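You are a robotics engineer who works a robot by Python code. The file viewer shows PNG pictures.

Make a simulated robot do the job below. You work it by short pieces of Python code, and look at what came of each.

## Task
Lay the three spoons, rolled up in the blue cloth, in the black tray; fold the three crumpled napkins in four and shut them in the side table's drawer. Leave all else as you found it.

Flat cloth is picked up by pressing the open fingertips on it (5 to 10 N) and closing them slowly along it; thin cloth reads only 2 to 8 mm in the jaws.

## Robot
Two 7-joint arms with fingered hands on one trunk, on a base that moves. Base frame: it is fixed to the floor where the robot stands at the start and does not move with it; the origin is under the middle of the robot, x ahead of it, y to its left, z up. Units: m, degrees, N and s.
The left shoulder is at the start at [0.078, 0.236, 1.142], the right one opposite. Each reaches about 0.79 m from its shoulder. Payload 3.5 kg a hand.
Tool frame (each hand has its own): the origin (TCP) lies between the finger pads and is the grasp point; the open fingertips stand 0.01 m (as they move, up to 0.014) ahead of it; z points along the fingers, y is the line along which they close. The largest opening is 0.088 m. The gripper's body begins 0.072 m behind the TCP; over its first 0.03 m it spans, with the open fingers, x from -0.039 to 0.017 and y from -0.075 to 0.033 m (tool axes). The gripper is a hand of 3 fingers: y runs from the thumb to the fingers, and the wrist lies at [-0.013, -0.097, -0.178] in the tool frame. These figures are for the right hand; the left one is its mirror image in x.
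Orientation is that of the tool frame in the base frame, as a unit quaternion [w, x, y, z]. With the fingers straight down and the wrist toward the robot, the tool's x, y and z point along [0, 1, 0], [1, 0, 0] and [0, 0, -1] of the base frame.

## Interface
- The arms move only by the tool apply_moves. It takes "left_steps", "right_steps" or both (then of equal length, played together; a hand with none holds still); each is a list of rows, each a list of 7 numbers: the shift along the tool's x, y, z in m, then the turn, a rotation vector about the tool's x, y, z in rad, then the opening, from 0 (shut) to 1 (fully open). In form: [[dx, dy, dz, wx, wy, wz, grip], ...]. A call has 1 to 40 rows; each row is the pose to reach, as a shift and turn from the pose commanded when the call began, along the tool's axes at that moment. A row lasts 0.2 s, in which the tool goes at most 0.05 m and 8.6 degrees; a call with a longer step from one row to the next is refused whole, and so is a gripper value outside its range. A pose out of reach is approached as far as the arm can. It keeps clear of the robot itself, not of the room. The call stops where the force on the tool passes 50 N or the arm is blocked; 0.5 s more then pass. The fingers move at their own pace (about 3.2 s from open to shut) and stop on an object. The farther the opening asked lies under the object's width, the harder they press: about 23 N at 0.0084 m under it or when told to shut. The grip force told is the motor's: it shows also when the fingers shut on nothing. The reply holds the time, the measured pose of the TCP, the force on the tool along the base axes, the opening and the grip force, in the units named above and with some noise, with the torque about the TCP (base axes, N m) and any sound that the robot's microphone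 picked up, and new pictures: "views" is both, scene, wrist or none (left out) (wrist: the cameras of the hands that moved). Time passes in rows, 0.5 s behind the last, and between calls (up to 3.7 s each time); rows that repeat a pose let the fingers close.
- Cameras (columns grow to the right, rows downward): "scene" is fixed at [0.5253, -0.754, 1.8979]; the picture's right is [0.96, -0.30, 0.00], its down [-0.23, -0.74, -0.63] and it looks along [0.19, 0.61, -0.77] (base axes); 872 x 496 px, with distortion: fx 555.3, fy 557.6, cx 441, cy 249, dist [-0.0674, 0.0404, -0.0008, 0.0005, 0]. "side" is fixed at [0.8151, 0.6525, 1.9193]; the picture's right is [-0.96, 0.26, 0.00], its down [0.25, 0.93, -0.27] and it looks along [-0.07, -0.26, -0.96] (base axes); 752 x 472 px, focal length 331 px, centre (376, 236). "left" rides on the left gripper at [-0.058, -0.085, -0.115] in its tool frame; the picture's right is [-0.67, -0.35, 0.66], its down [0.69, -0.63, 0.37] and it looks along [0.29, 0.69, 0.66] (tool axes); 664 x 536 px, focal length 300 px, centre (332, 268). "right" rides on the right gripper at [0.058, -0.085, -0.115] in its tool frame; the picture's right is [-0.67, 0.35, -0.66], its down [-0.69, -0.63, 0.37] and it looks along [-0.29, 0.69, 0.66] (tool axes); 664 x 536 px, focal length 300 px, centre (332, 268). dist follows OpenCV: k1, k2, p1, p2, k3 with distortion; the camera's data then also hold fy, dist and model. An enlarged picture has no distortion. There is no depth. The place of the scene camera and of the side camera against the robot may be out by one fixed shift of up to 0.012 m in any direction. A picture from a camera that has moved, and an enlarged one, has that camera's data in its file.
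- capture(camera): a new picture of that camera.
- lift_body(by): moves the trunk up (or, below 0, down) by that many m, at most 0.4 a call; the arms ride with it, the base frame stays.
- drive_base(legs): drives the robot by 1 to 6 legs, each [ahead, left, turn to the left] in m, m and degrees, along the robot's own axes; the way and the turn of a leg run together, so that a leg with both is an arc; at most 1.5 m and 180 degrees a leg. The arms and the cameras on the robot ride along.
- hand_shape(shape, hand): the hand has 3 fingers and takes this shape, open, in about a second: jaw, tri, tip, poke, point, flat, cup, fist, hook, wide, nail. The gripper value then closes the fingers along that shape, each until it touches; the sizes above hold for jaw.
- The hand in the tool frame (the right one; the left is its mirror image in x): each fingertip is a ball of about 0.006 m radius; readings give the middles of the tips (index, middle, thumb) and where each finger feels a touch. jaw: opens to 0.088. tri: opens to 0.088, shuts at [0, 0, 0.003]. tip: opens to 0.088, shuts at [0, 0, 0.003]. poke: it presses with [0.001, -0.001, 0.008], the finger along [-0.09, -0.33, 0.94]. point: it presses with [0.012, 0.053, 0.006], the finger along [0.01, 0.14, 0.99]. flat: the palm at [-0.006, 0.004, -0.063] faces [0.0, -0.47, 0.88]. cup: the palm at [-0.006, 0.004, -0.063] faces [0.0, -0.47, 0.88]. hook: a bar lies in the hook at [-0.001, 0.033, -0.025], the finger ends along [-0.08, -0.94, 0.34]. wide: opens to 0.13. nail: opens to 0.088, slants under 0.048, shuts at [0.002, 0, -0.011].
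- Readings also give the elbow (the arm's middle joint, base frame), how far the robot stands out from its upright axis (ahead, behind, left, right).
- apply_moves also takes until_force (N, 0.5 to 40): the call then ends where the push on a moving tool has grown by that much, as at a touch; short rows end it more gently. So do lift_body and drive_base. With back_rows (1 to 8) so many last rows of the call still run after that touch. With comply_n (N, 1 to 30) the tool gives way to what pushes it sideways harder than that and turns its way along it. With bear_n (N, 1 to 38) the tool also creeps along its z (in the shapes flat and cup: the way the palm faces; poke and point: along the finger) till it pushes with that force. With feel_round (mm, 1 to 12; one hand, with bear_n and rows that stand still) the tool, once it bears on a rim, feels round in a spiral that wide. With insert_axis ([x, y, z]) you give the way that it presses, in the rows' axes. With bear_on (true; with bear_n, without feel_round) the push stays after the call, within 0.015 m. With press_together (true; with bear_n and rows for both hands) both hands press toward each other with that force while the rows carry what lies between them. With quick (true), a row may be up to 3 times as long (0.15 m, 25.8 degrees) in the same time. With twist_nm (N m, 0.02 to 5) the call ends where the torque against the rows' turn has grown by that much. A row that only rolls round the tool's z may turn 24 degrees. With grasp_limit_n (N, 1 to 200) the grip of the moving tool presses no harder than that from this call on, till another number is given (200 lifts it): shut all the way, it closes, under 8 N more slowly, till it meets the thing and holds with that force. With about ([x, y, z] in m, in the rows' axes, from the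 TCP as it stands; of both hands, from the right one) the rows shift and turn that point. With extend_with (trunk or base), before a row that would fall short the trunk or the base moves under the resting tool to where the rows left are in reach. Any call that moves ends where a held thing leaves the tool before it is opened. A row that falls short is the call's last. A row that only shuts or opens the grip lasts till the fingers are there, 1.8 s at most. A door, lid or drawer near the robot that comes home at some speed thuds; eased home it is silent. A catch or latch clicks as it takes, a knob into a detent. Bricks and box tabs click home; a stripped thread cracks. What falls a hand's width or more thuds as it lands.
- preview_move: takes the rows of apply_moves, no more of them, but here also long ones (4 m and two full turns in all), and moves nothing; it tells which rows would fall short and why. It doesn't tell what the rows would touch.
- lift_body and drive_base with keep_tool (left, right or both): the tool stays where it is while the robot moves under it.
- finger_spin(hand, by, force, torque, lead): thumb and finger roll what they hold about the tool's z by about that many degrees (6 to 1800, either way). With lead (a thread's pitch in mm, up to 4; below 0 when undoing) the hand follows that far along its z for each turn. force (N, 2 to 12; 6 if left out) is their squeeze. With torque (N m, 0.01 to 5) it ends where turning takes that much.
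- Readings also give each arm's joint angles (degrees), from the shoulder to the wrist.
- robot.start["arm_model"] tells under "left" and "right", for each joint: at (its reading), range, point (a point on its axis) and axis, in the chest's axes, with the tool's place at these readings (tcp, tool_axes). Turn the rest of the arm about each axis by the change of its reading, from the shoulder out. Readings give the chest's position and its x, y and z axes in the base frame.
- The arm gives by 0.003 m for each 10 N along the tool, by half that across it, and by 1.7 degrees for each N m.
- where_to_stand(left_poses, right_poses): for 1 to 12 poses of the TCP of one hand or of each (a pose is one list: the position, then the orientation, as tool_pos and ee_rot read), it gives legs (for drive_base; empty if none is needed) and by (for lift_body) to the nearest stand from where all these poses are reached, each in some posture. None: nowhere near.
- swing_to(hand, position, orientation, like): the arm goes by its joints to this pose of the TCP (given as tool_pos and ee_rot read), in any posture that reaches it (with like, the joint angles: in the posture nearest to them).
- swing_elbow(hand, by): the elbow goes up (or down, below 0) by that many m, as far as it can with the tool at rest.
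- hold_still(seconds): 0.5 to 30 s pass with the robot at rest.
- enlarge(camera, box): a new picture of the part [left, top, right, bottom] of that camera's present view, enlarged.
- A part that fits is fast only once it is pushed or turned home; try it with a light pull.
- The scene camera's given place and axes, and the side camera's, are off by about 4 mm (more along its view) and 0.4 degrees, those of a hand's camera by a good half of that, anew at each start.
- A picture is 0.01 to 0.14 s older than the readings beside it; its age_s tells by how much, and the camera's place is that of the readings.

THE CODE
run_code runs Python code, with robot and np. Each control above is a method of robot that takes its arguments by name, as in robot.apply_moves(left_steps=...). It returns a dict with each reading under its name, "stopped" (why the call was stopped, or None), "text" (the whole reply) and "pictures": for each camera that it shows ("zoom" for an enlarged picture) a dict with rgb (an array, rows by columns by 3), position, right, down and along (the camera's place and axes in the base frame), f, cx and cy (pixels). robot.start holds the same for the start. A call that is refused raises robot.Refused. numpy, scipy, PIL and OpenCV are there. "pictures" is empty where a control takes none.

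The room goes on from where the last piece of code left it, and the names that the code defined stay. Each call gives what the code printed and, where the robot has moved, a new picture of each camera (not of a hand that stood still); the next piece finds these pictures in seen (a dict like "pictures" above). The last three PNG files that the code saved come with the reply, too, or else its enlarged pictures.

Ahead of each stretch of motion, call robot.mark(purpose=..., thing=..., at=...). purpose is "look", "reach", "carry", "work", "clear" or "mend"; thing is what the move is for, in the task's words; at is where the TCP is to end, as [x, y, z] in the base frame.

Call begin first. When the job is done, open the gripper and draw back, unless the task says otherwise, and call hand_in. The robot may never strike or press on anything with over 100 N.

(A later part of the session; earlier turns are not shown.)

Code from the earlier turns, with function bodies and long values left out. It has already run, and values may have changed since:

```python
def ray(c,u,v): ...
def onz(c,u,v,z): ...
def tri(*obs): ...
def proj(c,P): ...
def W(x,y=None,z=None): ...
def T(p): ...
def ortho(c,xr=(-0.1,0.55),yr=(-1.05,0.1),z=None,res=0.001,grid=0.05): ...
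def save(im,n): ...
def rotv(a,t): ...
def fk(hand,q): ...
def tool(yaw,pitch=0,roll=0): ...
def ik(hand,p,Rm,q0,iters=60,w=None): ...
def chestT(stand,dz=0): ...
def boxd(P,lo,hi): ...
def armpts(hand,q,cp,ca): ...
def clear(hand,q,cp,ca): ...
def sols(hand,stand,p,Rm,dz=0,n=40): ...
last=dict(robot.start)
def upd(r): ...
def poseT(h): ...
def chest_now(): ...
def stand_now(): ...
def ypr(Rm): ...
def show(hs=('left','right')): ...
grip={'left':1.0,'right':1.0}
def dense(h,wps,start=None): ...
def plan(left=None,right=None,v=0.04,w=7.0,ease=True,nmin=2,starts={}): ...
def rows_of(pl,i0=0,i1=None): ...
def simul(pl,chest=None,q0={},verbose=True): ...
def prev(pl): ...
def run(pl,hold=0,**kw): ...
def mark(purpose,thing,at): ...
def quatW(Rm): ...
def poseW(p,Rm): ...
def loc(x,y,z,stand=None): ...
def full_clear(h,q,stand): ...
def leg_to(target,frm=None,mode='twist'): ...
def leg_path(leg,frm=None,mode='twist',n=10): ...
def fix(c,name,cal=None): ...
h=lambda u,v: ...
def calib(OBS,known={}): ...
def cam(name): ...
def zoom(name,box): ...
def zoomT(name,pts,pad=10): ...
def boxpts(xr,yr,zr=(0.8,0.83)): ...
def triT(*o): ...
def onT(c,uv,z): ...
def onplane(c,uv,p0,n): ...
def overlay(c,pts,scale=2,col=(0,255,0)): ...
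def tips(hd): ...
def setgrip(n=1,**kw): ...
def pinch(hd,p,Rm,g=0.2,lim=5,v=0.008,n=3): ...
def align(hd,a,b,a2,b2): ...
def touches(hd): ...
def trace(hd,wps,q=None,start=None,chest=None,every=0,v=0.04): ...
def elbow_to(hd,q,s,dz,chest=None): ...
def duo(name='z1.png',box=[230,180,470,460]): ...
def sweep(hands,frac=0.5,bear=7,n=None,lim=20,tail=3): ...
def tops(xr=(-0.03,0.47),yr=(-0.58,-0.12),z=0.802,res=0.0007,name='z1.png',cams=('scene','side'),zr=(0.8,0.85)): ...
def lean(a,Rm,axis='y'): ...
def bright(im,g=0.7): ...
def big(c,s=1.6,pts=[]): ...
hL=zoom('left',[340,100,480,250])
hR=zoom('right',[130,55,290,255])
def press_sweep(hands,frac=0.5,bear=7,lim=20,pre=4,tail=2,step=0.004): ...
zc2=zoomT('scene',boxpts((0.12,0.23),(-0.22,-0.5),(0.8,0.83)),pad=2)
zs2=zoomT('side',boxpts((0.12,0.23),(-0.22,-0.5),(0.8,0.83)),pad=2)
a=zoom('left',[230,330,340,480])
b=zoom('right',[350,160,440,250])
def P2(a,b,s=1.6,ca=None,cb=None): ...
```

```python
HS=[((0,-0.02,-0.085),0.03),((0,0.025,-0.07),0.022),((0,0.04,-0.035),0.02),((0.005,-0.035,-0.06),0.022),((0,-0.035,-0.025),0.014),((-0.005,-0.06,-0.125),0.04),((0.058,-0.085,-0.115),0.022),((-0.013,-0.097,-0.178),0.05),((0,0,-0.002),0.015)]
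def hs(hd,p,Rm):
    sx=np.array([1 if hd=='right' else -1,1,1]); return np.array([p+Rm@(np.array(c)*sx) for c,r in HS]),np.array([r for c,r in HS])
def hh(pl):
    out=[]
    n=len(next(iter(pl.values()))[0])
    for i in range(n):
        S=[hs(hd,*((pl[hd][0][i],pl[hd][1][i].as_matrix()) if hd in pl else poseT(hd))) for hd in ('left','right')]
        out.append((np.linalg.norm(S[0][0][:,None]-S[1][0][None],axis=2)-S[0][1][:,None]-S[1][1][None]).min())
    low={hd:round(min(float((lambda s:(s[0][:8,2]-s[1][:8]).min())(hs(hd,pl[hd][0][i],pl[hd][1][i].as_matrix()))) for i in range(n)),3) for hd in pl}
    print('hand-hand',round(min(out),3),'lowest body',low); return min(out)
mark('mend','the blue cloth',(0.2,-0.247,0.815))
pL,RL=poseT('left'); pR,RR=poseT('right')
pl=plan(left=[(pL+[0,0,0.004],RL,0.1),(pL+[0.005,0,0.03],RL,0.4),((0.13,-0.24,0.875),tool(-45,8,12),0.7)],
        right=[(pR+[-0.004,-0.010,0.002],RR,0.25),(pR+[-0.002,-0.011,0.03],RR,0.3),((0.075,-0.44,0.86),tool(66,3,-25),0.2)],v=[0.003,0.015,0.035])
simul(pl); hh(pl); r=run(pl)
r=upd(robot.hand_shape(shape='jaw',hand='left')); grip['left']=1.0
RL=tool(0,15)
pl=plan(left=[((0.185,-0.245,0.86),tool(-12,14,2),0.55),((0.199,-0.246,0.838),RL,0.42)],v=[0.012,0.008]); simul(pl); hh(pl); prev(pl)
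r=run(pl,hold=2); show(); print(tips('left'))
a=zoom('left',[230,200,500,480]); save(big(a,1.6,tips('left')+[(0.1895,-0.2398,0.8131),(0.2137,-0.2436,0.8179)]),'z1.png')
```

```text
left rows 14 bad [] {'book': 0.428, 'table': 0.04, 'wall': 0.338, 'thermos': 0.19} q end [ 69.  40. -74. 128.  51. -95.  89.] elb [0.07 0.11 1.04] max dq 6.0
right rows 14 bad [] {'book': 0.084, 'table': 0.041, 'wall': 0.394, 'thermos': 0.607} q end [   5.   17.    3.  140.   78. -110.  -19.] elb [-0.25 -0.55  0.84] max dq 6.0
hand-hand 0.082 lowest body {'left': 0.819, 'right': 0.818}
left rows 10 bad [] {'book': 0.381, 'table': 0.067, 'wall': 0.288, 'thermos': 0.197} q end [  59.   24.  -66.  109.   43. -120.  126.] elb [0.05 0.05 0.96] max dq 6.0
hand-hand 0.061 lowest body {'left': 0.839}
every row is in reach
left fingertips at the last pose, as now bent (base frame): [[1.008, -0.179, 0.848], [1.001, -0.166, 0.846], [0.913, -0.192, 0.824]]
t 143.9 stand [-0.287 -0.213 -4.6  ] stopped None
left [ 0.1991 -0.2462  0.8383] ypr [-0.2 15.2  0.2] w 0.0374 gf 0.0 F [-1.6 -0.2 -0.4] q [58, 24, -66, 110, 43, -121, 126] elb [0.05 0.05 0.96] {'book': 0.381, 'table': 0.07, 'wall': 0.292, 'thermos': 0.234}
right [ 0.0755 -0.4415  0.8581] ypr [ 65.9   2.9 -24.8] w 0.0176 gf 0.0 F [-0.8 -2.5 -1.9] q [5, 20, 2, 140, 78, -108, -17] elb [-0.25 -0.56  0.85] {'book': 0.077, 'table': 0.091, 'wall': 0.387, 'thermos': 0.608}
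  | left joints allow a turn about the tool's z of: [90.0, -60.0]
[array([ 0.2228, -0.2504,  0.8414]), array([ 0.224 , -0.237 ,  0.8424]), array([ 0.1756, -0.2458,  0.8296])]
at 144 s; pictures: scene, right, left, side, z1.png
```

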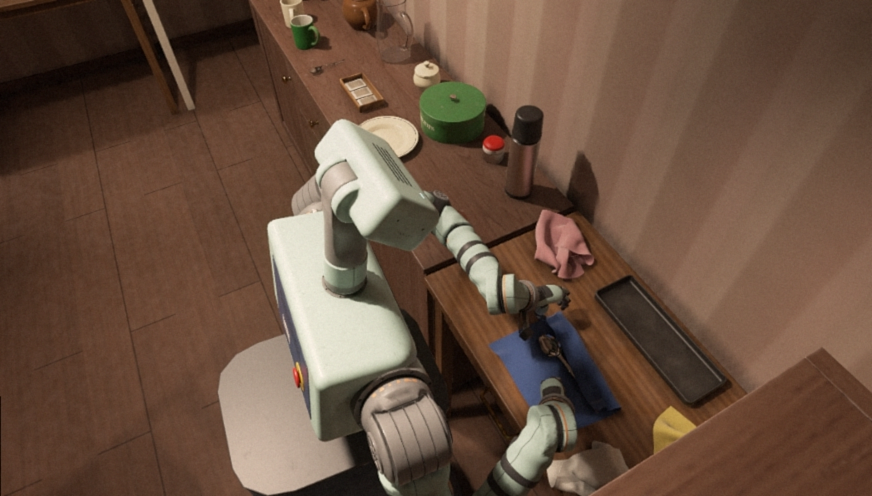

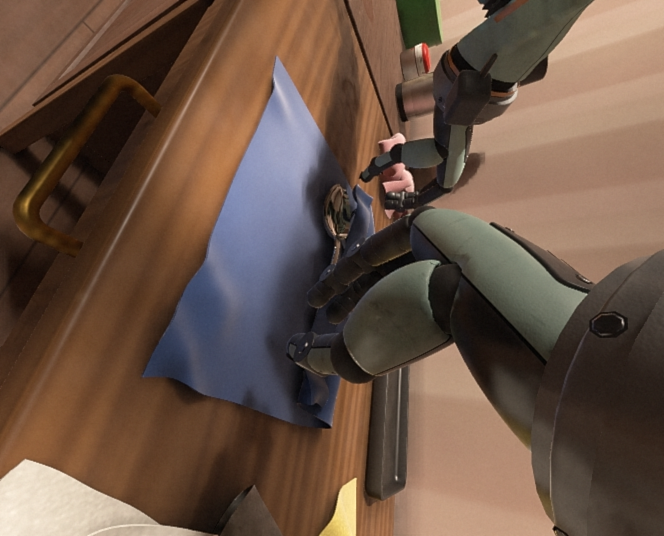

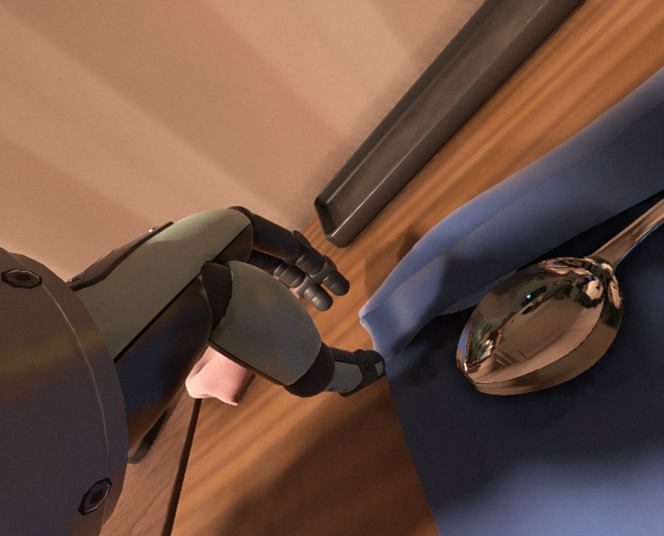

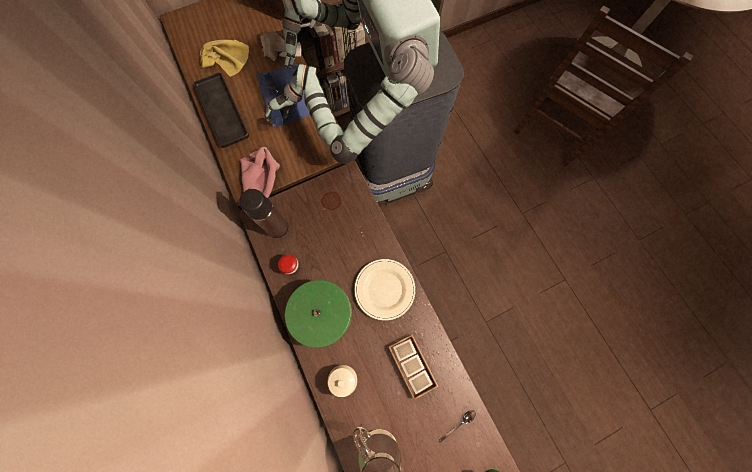

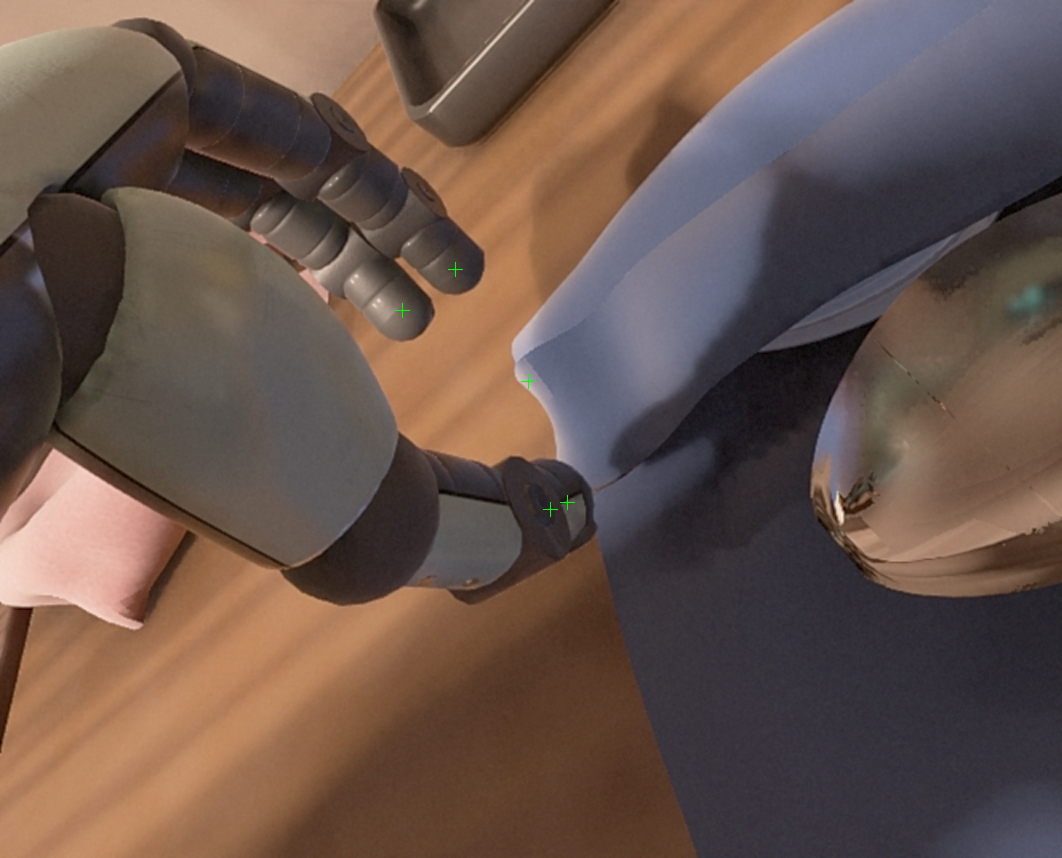

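```python
import inspect
show()
```

```text
t 143.9 stand [-0.287 -0.213 -4.6  ] stopped None
left [ 0.1991 -0.2462  0.8383] ypr [-0.2 15.2  0.2] w 0.0374 gf 0.0 F [-1.6 -0.2 -0.4] q [58, 24, -66, 110, 43, -121, 126] elb [0.05 0.05 0.96] {'book': 0.381, 'table': 0.07, 'wall': 0.292, 'thermos': 0.234}
right [ 0.0755 -0.4415  0.8581] ypr [ 65.9   2.9 -24.8] w 0.0176 gf 0.0 F [-0.8 -2.5 -1.9] q [5, 20, 2, 140, 78, -108, -17] elb [-0.25 -0.56  0.85] {'book': 0.077, 'table': 0.091, 'wall': 0.387, 'thermos': 0.608}
  | left joints allow a turn about the tool's z of: [90.0, -60.0]
at 144 s; pictures: none, as the robot has not moved
```

```python
zc2=zoomT('scene',boxpts((0.0,0.3),(-0.52,-0.2),(0.8,0.85)),pad=5)
zs2=zoomT('side',boxpts((0.0,0.3),(-0.52,-0.2),(0.8,0.85)),pad=5)
save(big(zc2,1.5),'z1.png'); save(big(zs2,1.5),'z2.png')
cl=cam('left'); cr=cam('right')
save(np.concatenate([overlay(cl,tips('left'),1),overlay(cr,tips('right'),1)],1),'z3.png')
```

```text
at 144 s; pictures: z1.png, z2.png, z3.png
```

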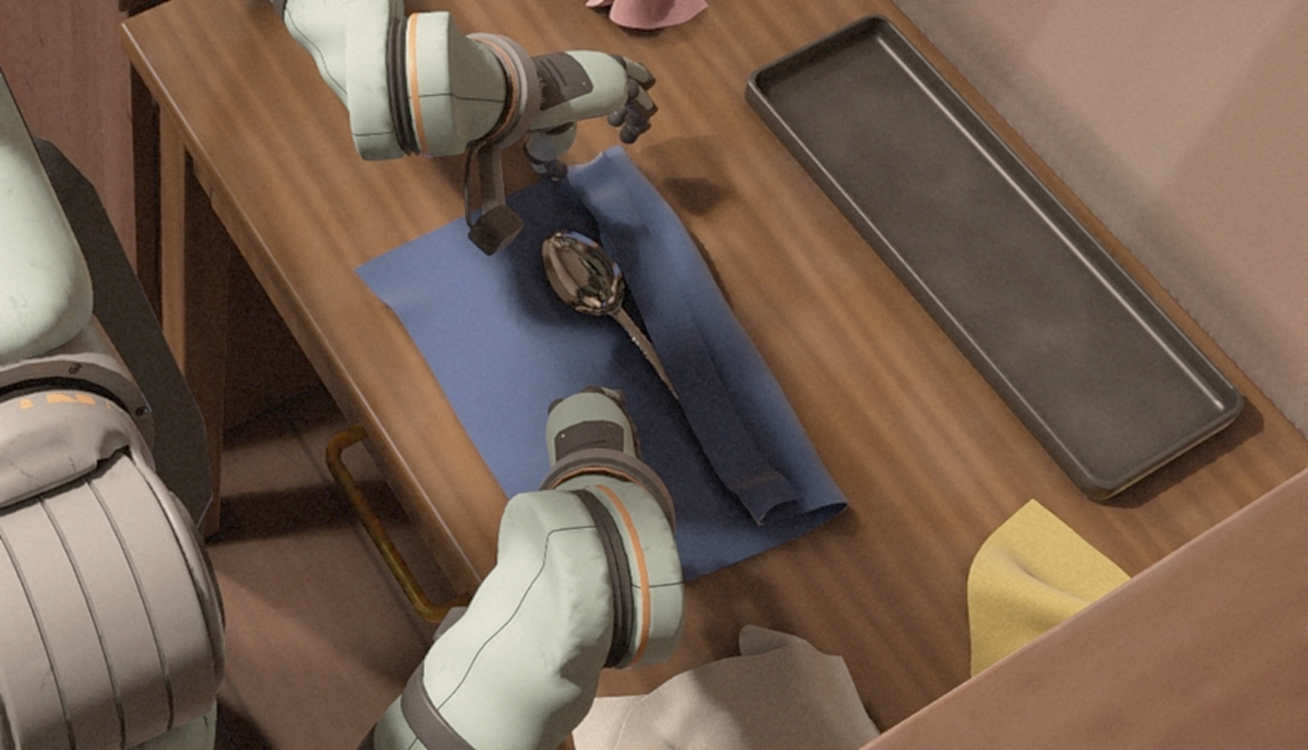

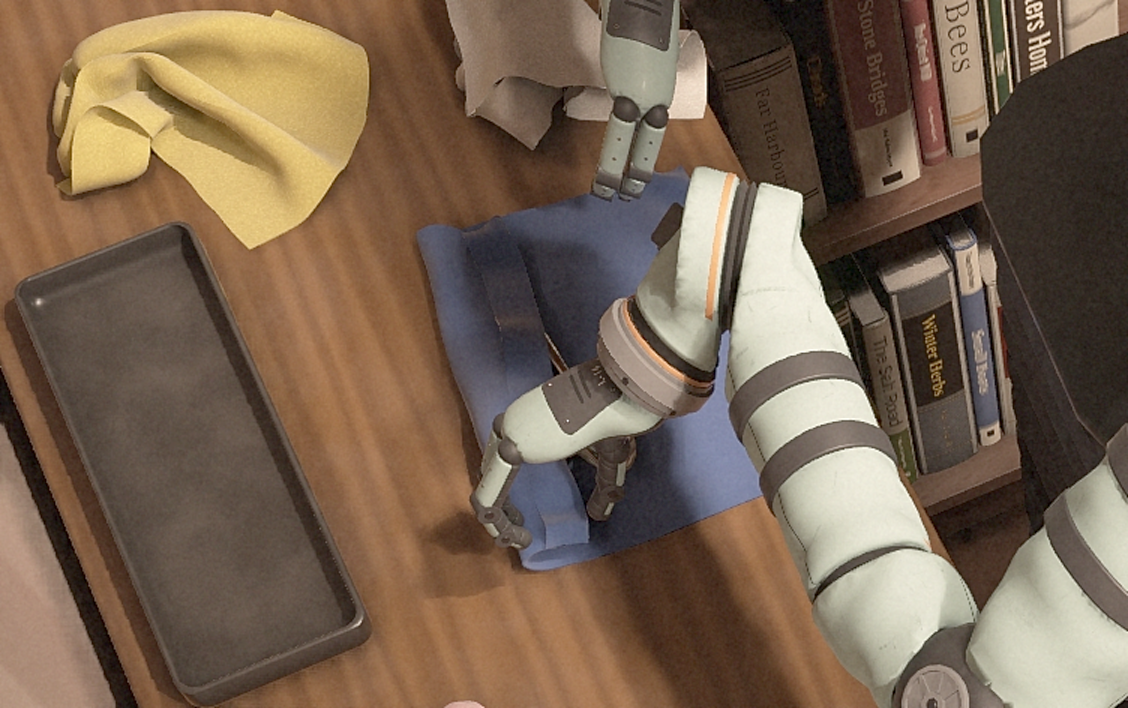

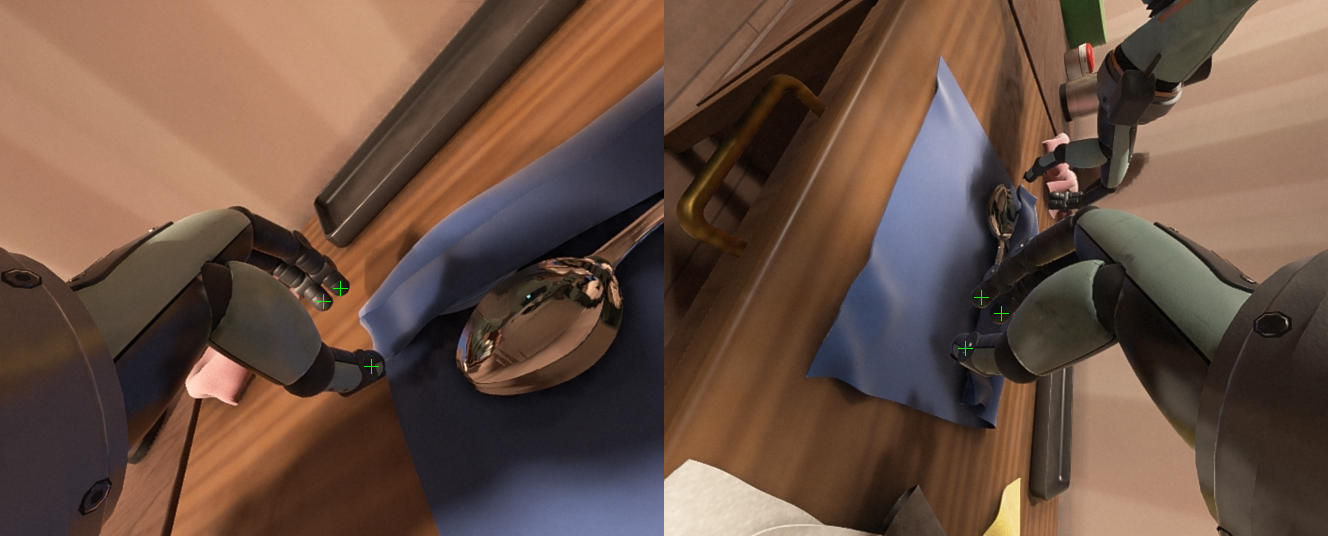

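```python
p,Rm=poseT('left')
tgt=np.array([0.199,-0.2485,0.8185])
mark('mend','blue cloth',tgt)
pl=plan(left=[(tgt,tool(0,15),0.42)],v=0.01,w=4)
rw=rows_of(pl); e=rw['left_steps'][-1][:6]
rw['left_steps']+=[e+[0.42*(1-i/6)] for i in range(1,7)]+[e+[0.0]]*2
r=upd(robot.apply_moves(**rw,grasp_limit_n=20)); grip['left']=0
show(['left']); print(tips('left'))
a=zoom('left',[250,200,520,470]); save(overlay(a,tips('left'),1),'z1.png')
zc2=zoomT('scene',boxpts((0.1,0.28),(-0.36,-0.2),(0.8,0.85)),pad=5); save(big(zc2,1),'z2.png')
```

```text
t 147.3 stand [-0.287 -0.213 -4.6  ] stopped None
left [ 0.1989 -0.2485  0.8189] ypr [-0.2 14.9 -0.2] w 0.0068 gf 19.9 F [-2.4 -1.7  0.6] q [58, 24, -68, 107, 40, -117, 126] elb [0.05 0.05 0.96] {'book': 0.38, 'table': 0.051, 'wall': 0.291, 'thermos': 0.237}
  | left joints allow a turn about the tool's z of: [90.0, -60.0]
[array([ 0.2071, -0.2509,  0.8193]), array([ 0.2034, -0.24  ,  0.8197]), array([ 0.2   , -0.2468,  0.8205])]
at 147 s; pictures: scene, left, side, z1.png, z2.png
```

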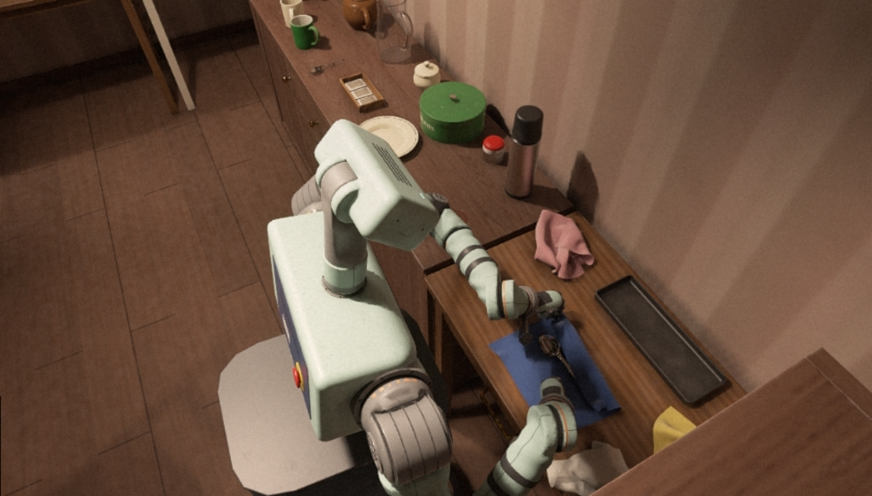

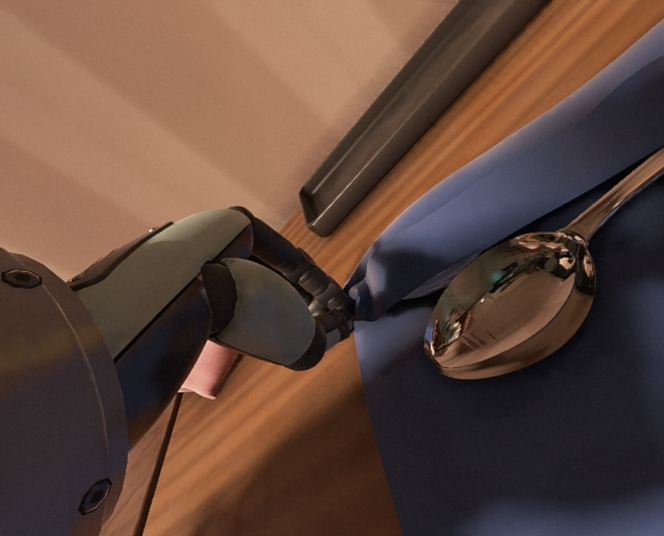

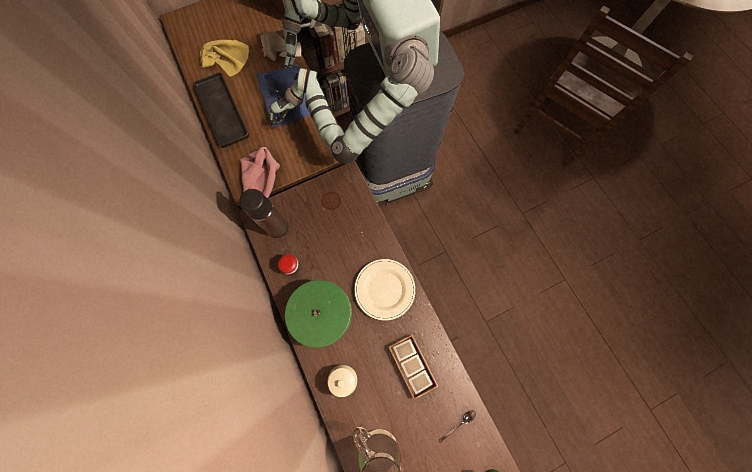

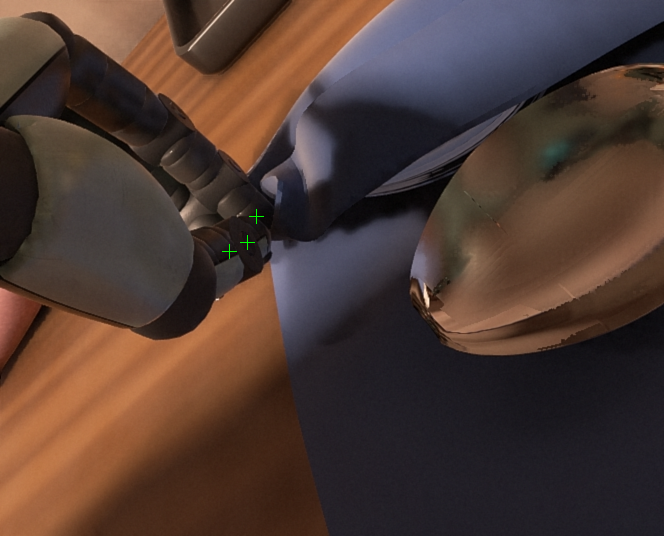

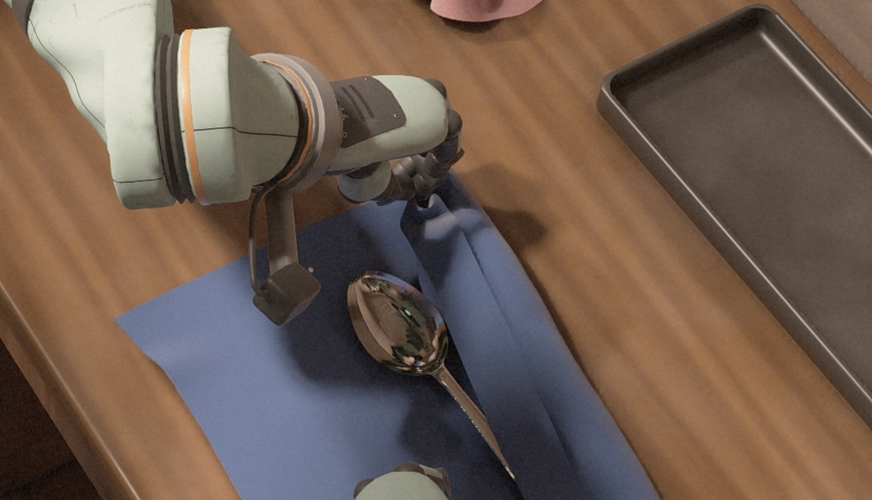

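```python
upd(robot.hold_still(seconds=0.5)) if False else None
show()
for yawL in (-30,-45,-60):
  for yawR,ln in ((70,25),(60,20),(80,25),(45,15)):
    RL=tool(yawL,10); RR=lean(ln,tool(yawR,5))
    pl=plan(left=[((0.203,-0.2485,0.84),tool(yawL*0.5,12),0),((0.212,-0.2485,0.855),RL,0),((0.212,-0.2485,0.855),RL,0),((0.212,-0.2485,0.855),RL,0)],
            right=[((0.085,-0.39,0.85),lean(ln,tool(yawR,4)),0.2),((0.108,-0.315,0.83),RR,0.2),((0.118,-0.305,0.8145),RR,0.2),((0.155,-0.305,0.8145),RR,0.2)],v=0.02)
    print(yawL,yawR,ln); hh(pl); simul(pl)
```

```text
t 147.3 stand [-0.287 -0.213 -4.6  ] stopped None
left [ 0.1989 -0.2485  0.8189] ypr [-0.2 14.9 -0.2] w 0.0068 gf 19.9 F [-2.4 -1.7  0.6] q [58, 24, -68, 107, 40, -117, 126] elb [0.05 0.05 0.96] {'book': 0.38, 'table': 0.051, 'wall': 0.291, 'thermos': 0.237}
right [ 0.0755 -0.4415  0.8582] ypr [ 65.9   2.9 -24.8] w 0.0176 gf 0.0 F [-1.  -2.5 -2. ] q [5, 20, 2, 140, 78, -108, -17] elb [-0.25 -0.56  0.85] {'book': 0.077, 'table': 0.091, 'wall': 0.387, 'thermos': 0.609}
  | left joints allow a turn about the tool's z of: [90.0, -60.0]
-30 70 25
hand-hand 0.02 lowest body {'left': 0.82, 'right': 0.815}
left rows 12 bad [] {'book': 0.38, 'table': 0.048, 'wall': 0.262, 'thermos': 0.196} q end [ 69.  40. -71. 111.  47. -78.  91.] elb [0.07 0.11 1.03] max dq 6.0
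right rows 12 bad [] {'book': 0.077, 'table': 0.038, 'wall': 0.329, 'thermos': 0.468} q end [ 14.   2. -10. 117.  62. -91. -37.] elb [-0.2  -0.46  0.83] max dq 4.0
-30 60 20
hand-hand 0.017 lowest body {'left': 0.82, 'right': 0.815}
left rows 12 bad [] {'book': 0.38, 'table': 0.048, 'wall': 0.262, 'thermos': 0.196} q end [ 69.  40. -71. 111.  47. -78.  91.] elb [0.07 0.11 1.03] max dq 6.0
right rows 12 bad [] {'book': 0.077, 'table': 0.04, 'wall': 0.328, 'thermos': 0.465} q end [ 13.  -0. -10. 118.  57. -90. -26.] elb [-0.2  -0.45  0.83] max dq 4.0
-30 80 25
hand-hand 0.022 lowest body {'left': 0.82, 'right': 0.818}
left rows 12 bad [] {'book': 0.38, 'table': 0.048, 'wall': 0.262, 'thermos': 0.196} q end [ 69.  40. -71. 111.  47. -78.  91.] elb [0.07 0.11 1.03] max dq 6.0
right rows 12 bad [] {'book': 0.077, 'table': 0.041, 'wall': 0.323, 'thermos': 0.467} q end [ 18.   6. -11. 114.  70. -97. -38.] elb [-0.17 -0.48  0.84] max dq 4.0
-30 45 15
hand-hand 0.017 lowest body {'left': 0.82, 'right': 0.815}
left rows 12 bad [] {'book': 0.38, 'table': 0.048, 'wall': 0.262, 'thermos': 0.196} q end [ 69.  40. -71. 111.  47. -78.  91.] elb [0.07 0.11 1.03] max dq 5.0
right rows 12 bad [] {'book': 0.077, 'table': 0.042, 'wall': 0.328, 'thermos': 0.46} q end [ 11.  -4. -12. 120.  45. -87. -12.] elb [-0.21 -0.43  0.83] max dq 5.0
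-45 70 25
hand-hand 0.029 lowest body {'left': 0.82, 'right': 0.815}
left rows 12 bad [] {'book': 0.38, 'table': 0.048, 'wall': 0.255, 'thermos': 0.192} q end [ 73.  45. -76. 109.  49. -57.  72.] elb [0.08 0.13 1.06] max dq 9.0
right rows 12 bad [] {'book': 0.077, 'table': 0.038, 'wall': 0.329, 'thermos': 0.468} q end [ 14.   2. -10. 117.  62. -91. -37.] elb [-0.2  -0.46  0.83] max dq 4.0
-45 60 20
hand-hand 0.023 lowest body {'left': 0.82, 'right': 0.815}
left rows 12 bad [] {'book': 0.38, 'table': 0.048, 'wall': 0.255, 'thermos': 0.192} q end [ 73.  45. -76. 109.  49. -57.  72.] elb [0.08 0.13 1.06] max dq 9.0
right rows 12 bad [] {'book': 0.077, 'table': 0.04, 'wall': 0.328, 'thermos': 0.465} q end [ 13.  -0. -10. 118.  57. -90. -26.] elb [-0.2  -0.45  0.83] max dq 4.0
-45 80 25
hand-hand 0.032 lowest body {'left': 0.82, 'right': 0.818}
left rows 12 bad [] {'book': 0.38, 'table': 0.048, 'wall': 0.255, 'thermos': 0.192} q end [ 73.  45. -76. 109.  49. -57.  72.] elb [0.08 0.13 1.06] max dq 9.0
right rows 12 bad [] {'book': 0.077, 'table': 0.041, 'wall': 0.323, 'thermos': 0.467} q end [ 18.   6. -11. 114.  70. -97. -38.] elb [-0.17 -0.48  0.84] max dq 4.0
-45 45 15
hand-hand 0.017 lowest body {'left': 0.82, 'right': 0.815}
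left rows 12 bad [] {'book': 0.38, 'table': 0.048, 'wall': 0.255, 'thermos': 0.192} q end [ 73.  45. -76. 109.  49. -57.  72.] elb [0.08 0.13 1.06] max dq 8.0
right rows 12 bad [] {'book': 0.077, 'table': 0.042, 'wall': 0.328, 'thermos': 0.46} q end [ 11.  -4. -12. 120.  45. -87. -12.] elb [-0.21 -0.43  0.83] max dq 5.0
-60 70 25
hand-hand 0.031 lowest body {'left': 0.82, 'right': 0.815}
left rows 13 bad [] {'book': 0.38, 'table': 0.048, 'wall': 0.245, 'thermos': 0.185} q end [ 81.  48. -86. 105.  58. -36.  49.] elb [0.09 0.13 1.1 ] max dq 12.0
right rows 13 bad [] {'book': 0.077, 'table': 0.038, 'wall': 0.329, 'thermos': 0.468} q end [ 14.   2. -10. 117.  62. -91. -37.] elb [-0.2  -0.46  0.83] max dq 4.0
-60 60 20
hand-hand 0.023 lowest body {'left': 0.82, 'right': 0.815}
left rows 13 bad [] {'book': 0.38, 'table': 0.048, 'wall': 0.245, 'thermos': 0.185} q end [ 81.  48. -86. 105.  58. -36.  49.] elb [0.09 0.13 1.1 ] max dq 12.0
right rows 13 bad [] {'book': 0.077, 'table': 0.04, 'wall': 0.328, 'thermos': 0.465} q end [ 13.  -0. -10. 118.  57. -90. -26.] elb [-0.2  -0.45  0.83] max dq 4.0
-60 80 25
hand-hand 0.035 lowest body {'left': 0.82, 'right': 0.818}
left rows 13 bad [] {'book': 0.38, 'table': 0.048, 'wall': 0.245, 'thermos': 0.185} q end [ 81.  48. -86. 105.  58. -36.  49.] elb [0.09 0.13 1.1 ] max dq 12.0
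right rows 13 bad [] {'book': 0.077, 'table': 0.041, 'wall': 0.323, 'thermos': 0.467} q end [ 18.   6. -11. 114.  70. -97. -38.] elb [-0.17 -0.48  0.84] max dq 4.0
-60 45 15
hand-hand 0.017 lowest body {'left': 0.82, 'right': 0.815}
left rows 13 bad [] {'book': 0.38, 'table': 0.048, 'wall': 0.245, 'thermos': 0.185} q end [ 81.  48. -86. 105.  58. -36.  49.] elb [0.09 0.13 1.1 ] max dq 12.0
right rows 13 bad [] {'book': 0.077, 'table': 0.042, 'wall': 0.328, 'thermos': 0.46} q end [ 11.  -4. -12. 120.  45. -87. -12.] elb [-0.21 -0.43  0.83] max dq 5.0
at 147 s; pictures: none, as the robot has not moved
```

```python
RL=tool(-38,10); RR=lean(25,tool(70,5))
pl=plan(left=[((0.202,-0.247,0.835),tool(-13,13),0),((0.208,-0.246,0.848),tool(-28,11),0),((0.210,-0.246,0.852),RL,0)],
        right=[((0.085,-0.39,0.85),lean(25,tool(69,4)),0.2),((0.105,-0.32,0.832),RR,0.2),((0.118,-0.307,0.8150),RR,0.2)],v=0.02)
hh(pl); simul(pl)
mark('mend','loose spoon under the blue cloth flap',(0.118,-0.307,0.815))
r=run(pl); show(); print(tips('left'),tips('right'))
duo('z1.png',[200,150,560,510])
zc2=zoomT('scene',boxpts((0.05,0.28),(-0.5,-0.2),(0.8,0.86)),pad=5); save(big(zc2,1.3),'z2.png')
zs2=zoomT('side',boxpts((0.05,0.28),(-0.5,-0.2),(0.8,0.86)),pad=5); save(big(zs2,1.3),'z3.png')
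```

```text
hand-hand 0.026 lowest body {'left': 0.82, 'right': 0.815}
left rows 10 bad [] {'book': 0.38, 'table': 0.048, 'wall': 0.261, 'thermos': 0.195} q end [ 70.  43. -74. 111.  47. -67.  82.] elb [0.08 0.12 1.05] max dq 8.0
right rows 10 bad [] {'book': 0.077, 'table': 0.038, 'wall': 0.366, 'thermos': 0.488} q end [  8.   2. -12. 124.  62. -92. -36.] elb [-0.23 -0.46  0.83] max dq 4.0
STOPPED stopped in row 2 (left hand): the held thing left the tool; the commanded pose is now the measured one
t 148.0 stand [-0.287 -0.213 -4.6  ] stopped stopped in row 2 (left hand): the held thing left the tool; the commanded pose is now the measured one
left [ 0.1997 -0.2477  0.8214] ypr [-1.8 14.7 -0.1] w 0.0 gf 0.0 F [-2.5  0.3 -2.5] q [58, 25, -69, 108, 40, -115, 124] elb [0.05 0.06 0.96] {'book': 0.384, 'table': 0.054, 'wall': 0.29, 'thermos': 0.233}
right [ 0.077  -0.4332  0.8576] ypr [ 66.9   4.4 -24.9] w 0.0176 gf 0.0 F [-1.1 -2.6 -1.4] q [4, 19, 1, 140, 78, -107, -19] elb [-0.25 -0.55  0.84] {'book': 0.082, 'table': 0.089, 'wall': 0.392, 'thermos': 0.603}
  | left joints allow a turn about the tool's z of: [90.0, -60.0]
  | right joints allow a turn about the tool's z of: [20.0, -260.0]
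  | stopped in row 2 (left hand): the held thing left the tool; the commanded pose is now the measured one
[array([ 0.2078, -0.253 ,  0.8193]), array([ 0.2061, -0.2379,  0.8193]), array([ 0.1973, -0.2479,  0.8186])] [array([ 0.0801, -0.4182,  0.8535]), array([ 0.0925, -0.4231,  0.8606]), array([ 0.0732, -0.4478,  0.8529])]
at 148 s; pictures: scene, right, left, side, z1.png, z2.png, z3.png
```

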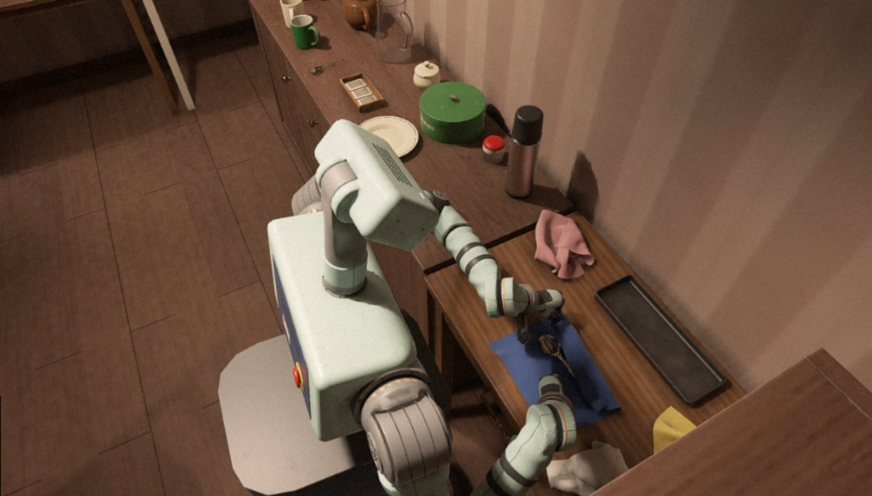

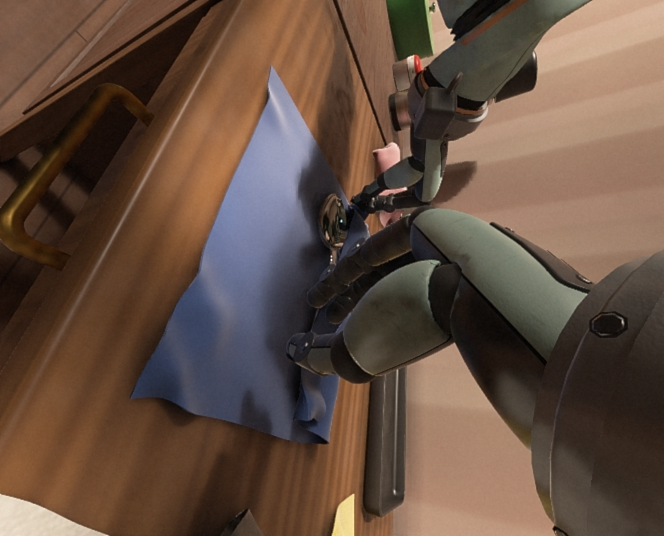

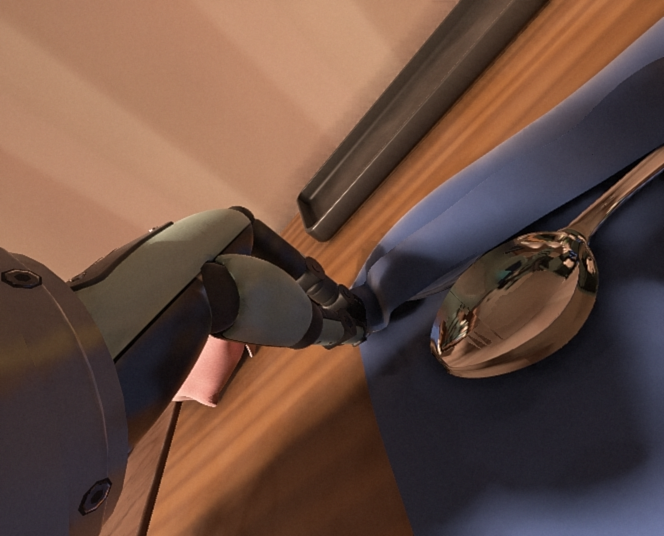

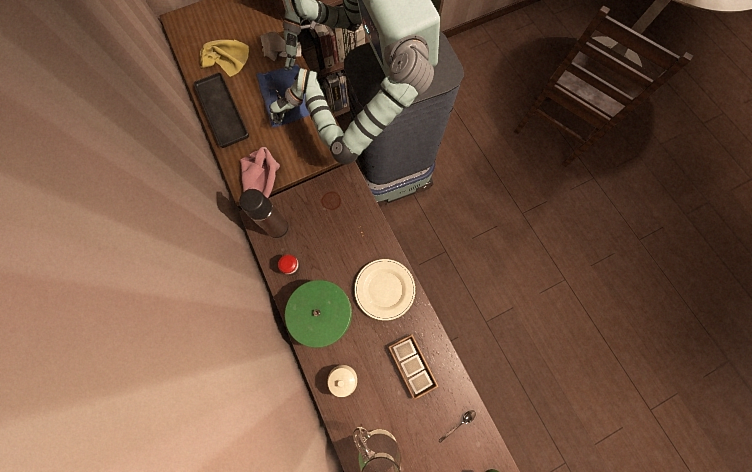

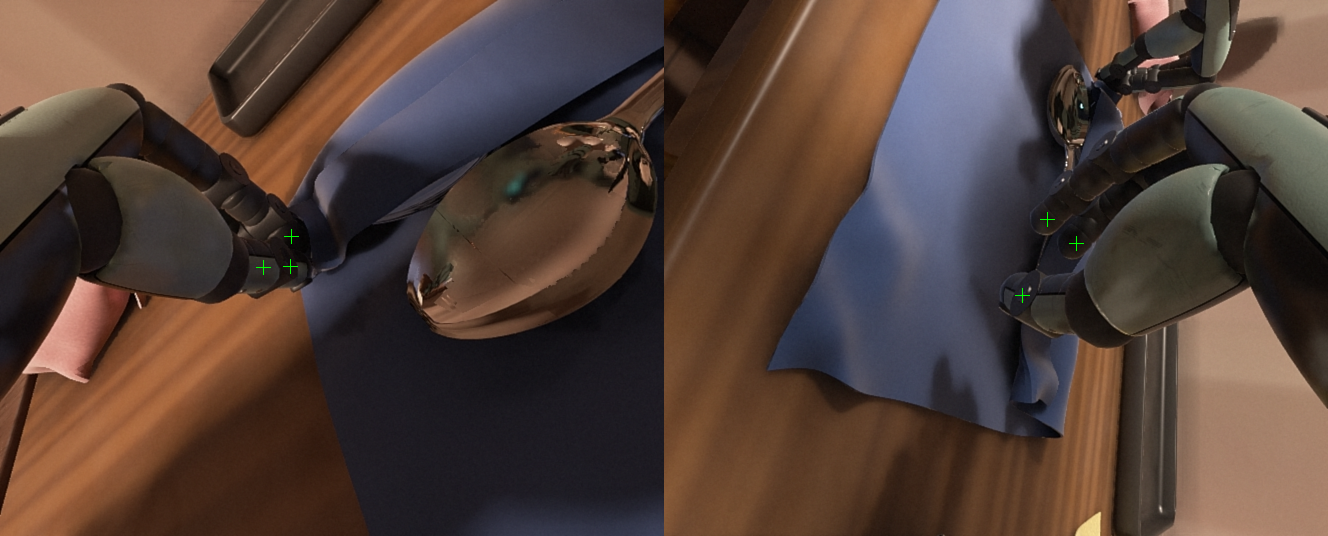

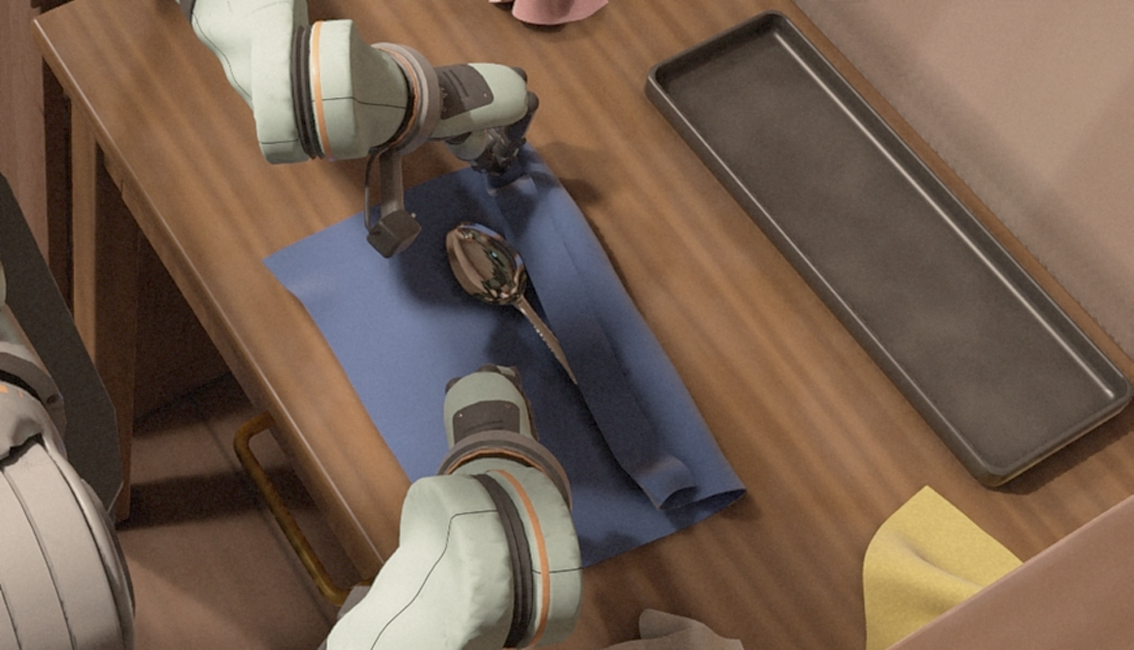

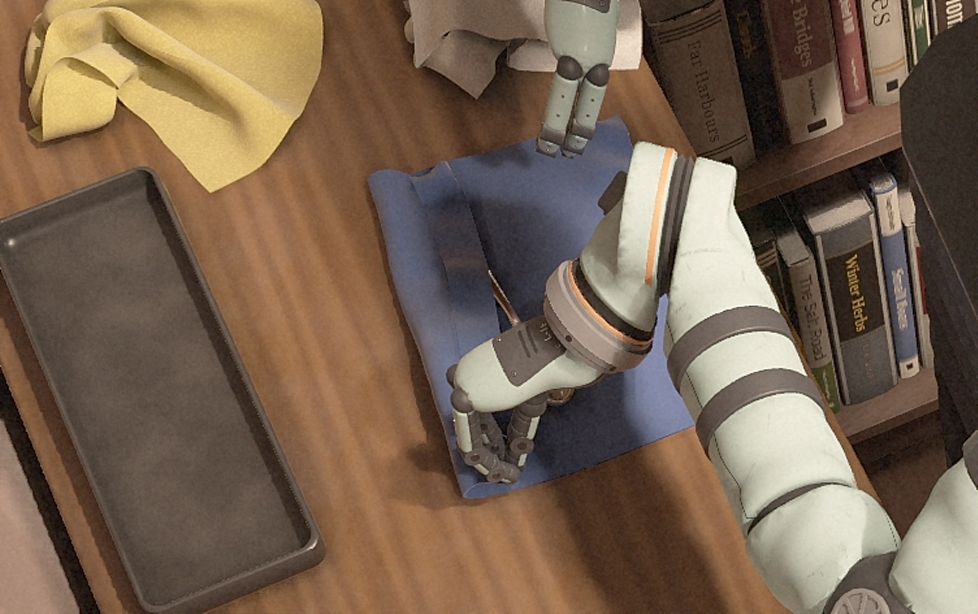

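```python
zc2=zoomT('scene',boxpts((0.15,0.24),(-0.31,-0.23),(0.8,0.83)),pad=3); save(big(zc2,1.3),'z1.png')
zs2=zoomT('side',boxpts((0.15,0.24),(-0.31,-0.23),(0.8,0.83)),pad=3); save(big(zs2,1.3),'z2.png')
a=zoom('left',[310,210,480,380]); b=zoom('right',[300,170,400,270])
save(np.concatenate([bright(a['rgb']) if False else overlay(a,tips('left'),1),overlay(b,tips('left'),1)],1),'z3.png')
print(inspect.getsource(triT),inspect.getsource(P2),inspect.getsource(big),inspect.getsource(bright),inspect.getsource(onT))
```

```text
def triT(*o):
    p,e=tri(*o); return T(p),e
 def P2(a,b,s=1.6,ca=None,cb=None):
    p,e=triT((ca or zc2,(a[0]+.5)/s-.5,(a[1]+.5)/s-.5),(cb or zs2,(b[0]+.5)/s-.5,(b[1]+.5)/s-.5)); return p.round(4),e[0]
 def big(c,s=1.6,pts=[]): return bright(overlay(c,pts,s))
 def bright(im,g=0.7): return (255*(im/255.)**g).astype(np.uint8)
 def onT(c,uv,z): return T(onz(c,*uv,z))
at 148 s; pictures: z1.png, z2.png, z3.png
```

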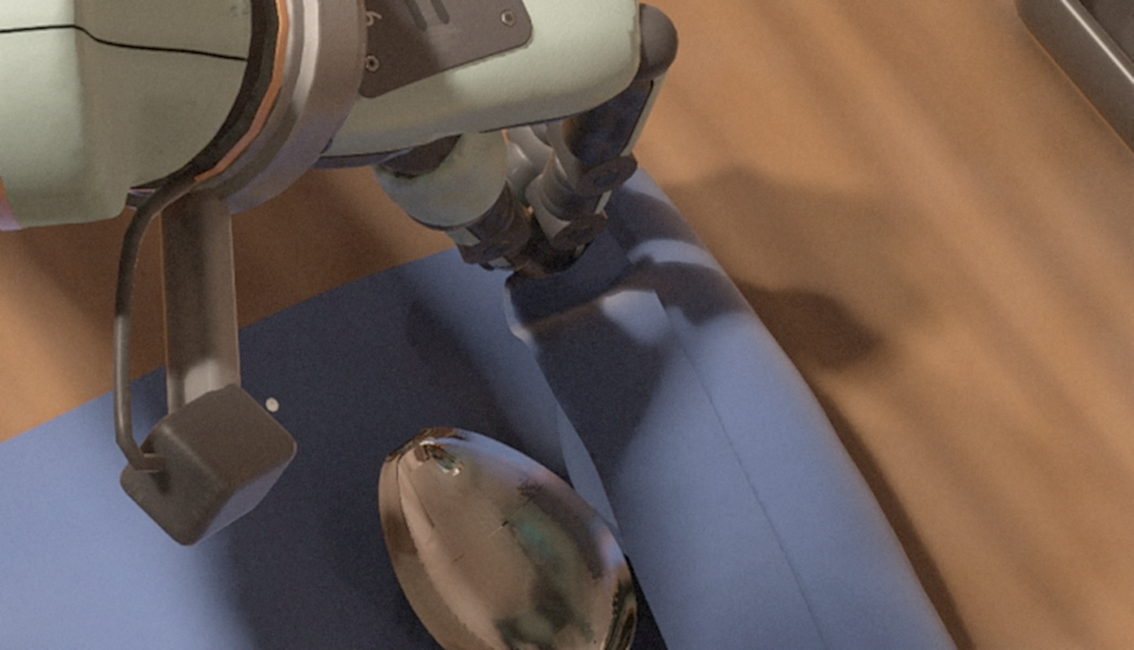

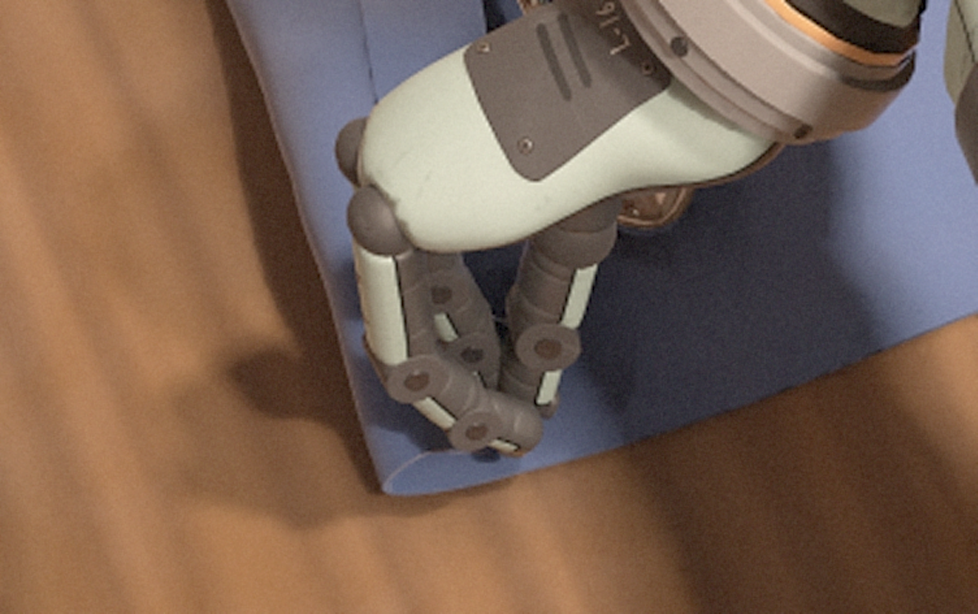

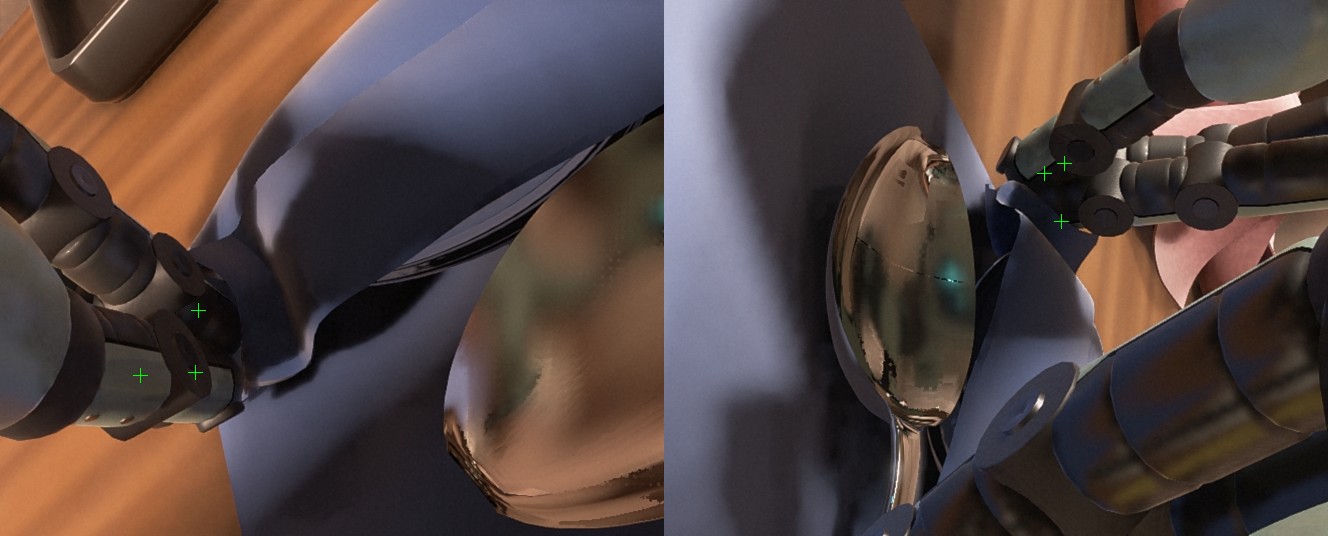

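```python
o=tops((0.10,0.27),(-0.50,-0.22),z=0.814,res=0.0003,name='z1.png')
pl=plan(left=[((0.197,-0.255,0.838),tool(0,11),0.25),((0.185,-0.285,0.842),tool(0,7),0.6),((0.176,-0.304,0.838),tool(0,5),0.93)],v=0.01)
hh(pl); simul(pl)
```

```text
hand-hand 0.008 lowest body {'left': 0.823}
left rows 9 bad [] {'book': 0.325, 'table': 0.051, 'wall': 0.285, 'thermos': 0.232} q end [  61.   13.  -62.   99.   54. -126.  126.] elb [ 0.05 -0.01  0.96] max dq 4.0
at 148 s; pictures: z1.png
```

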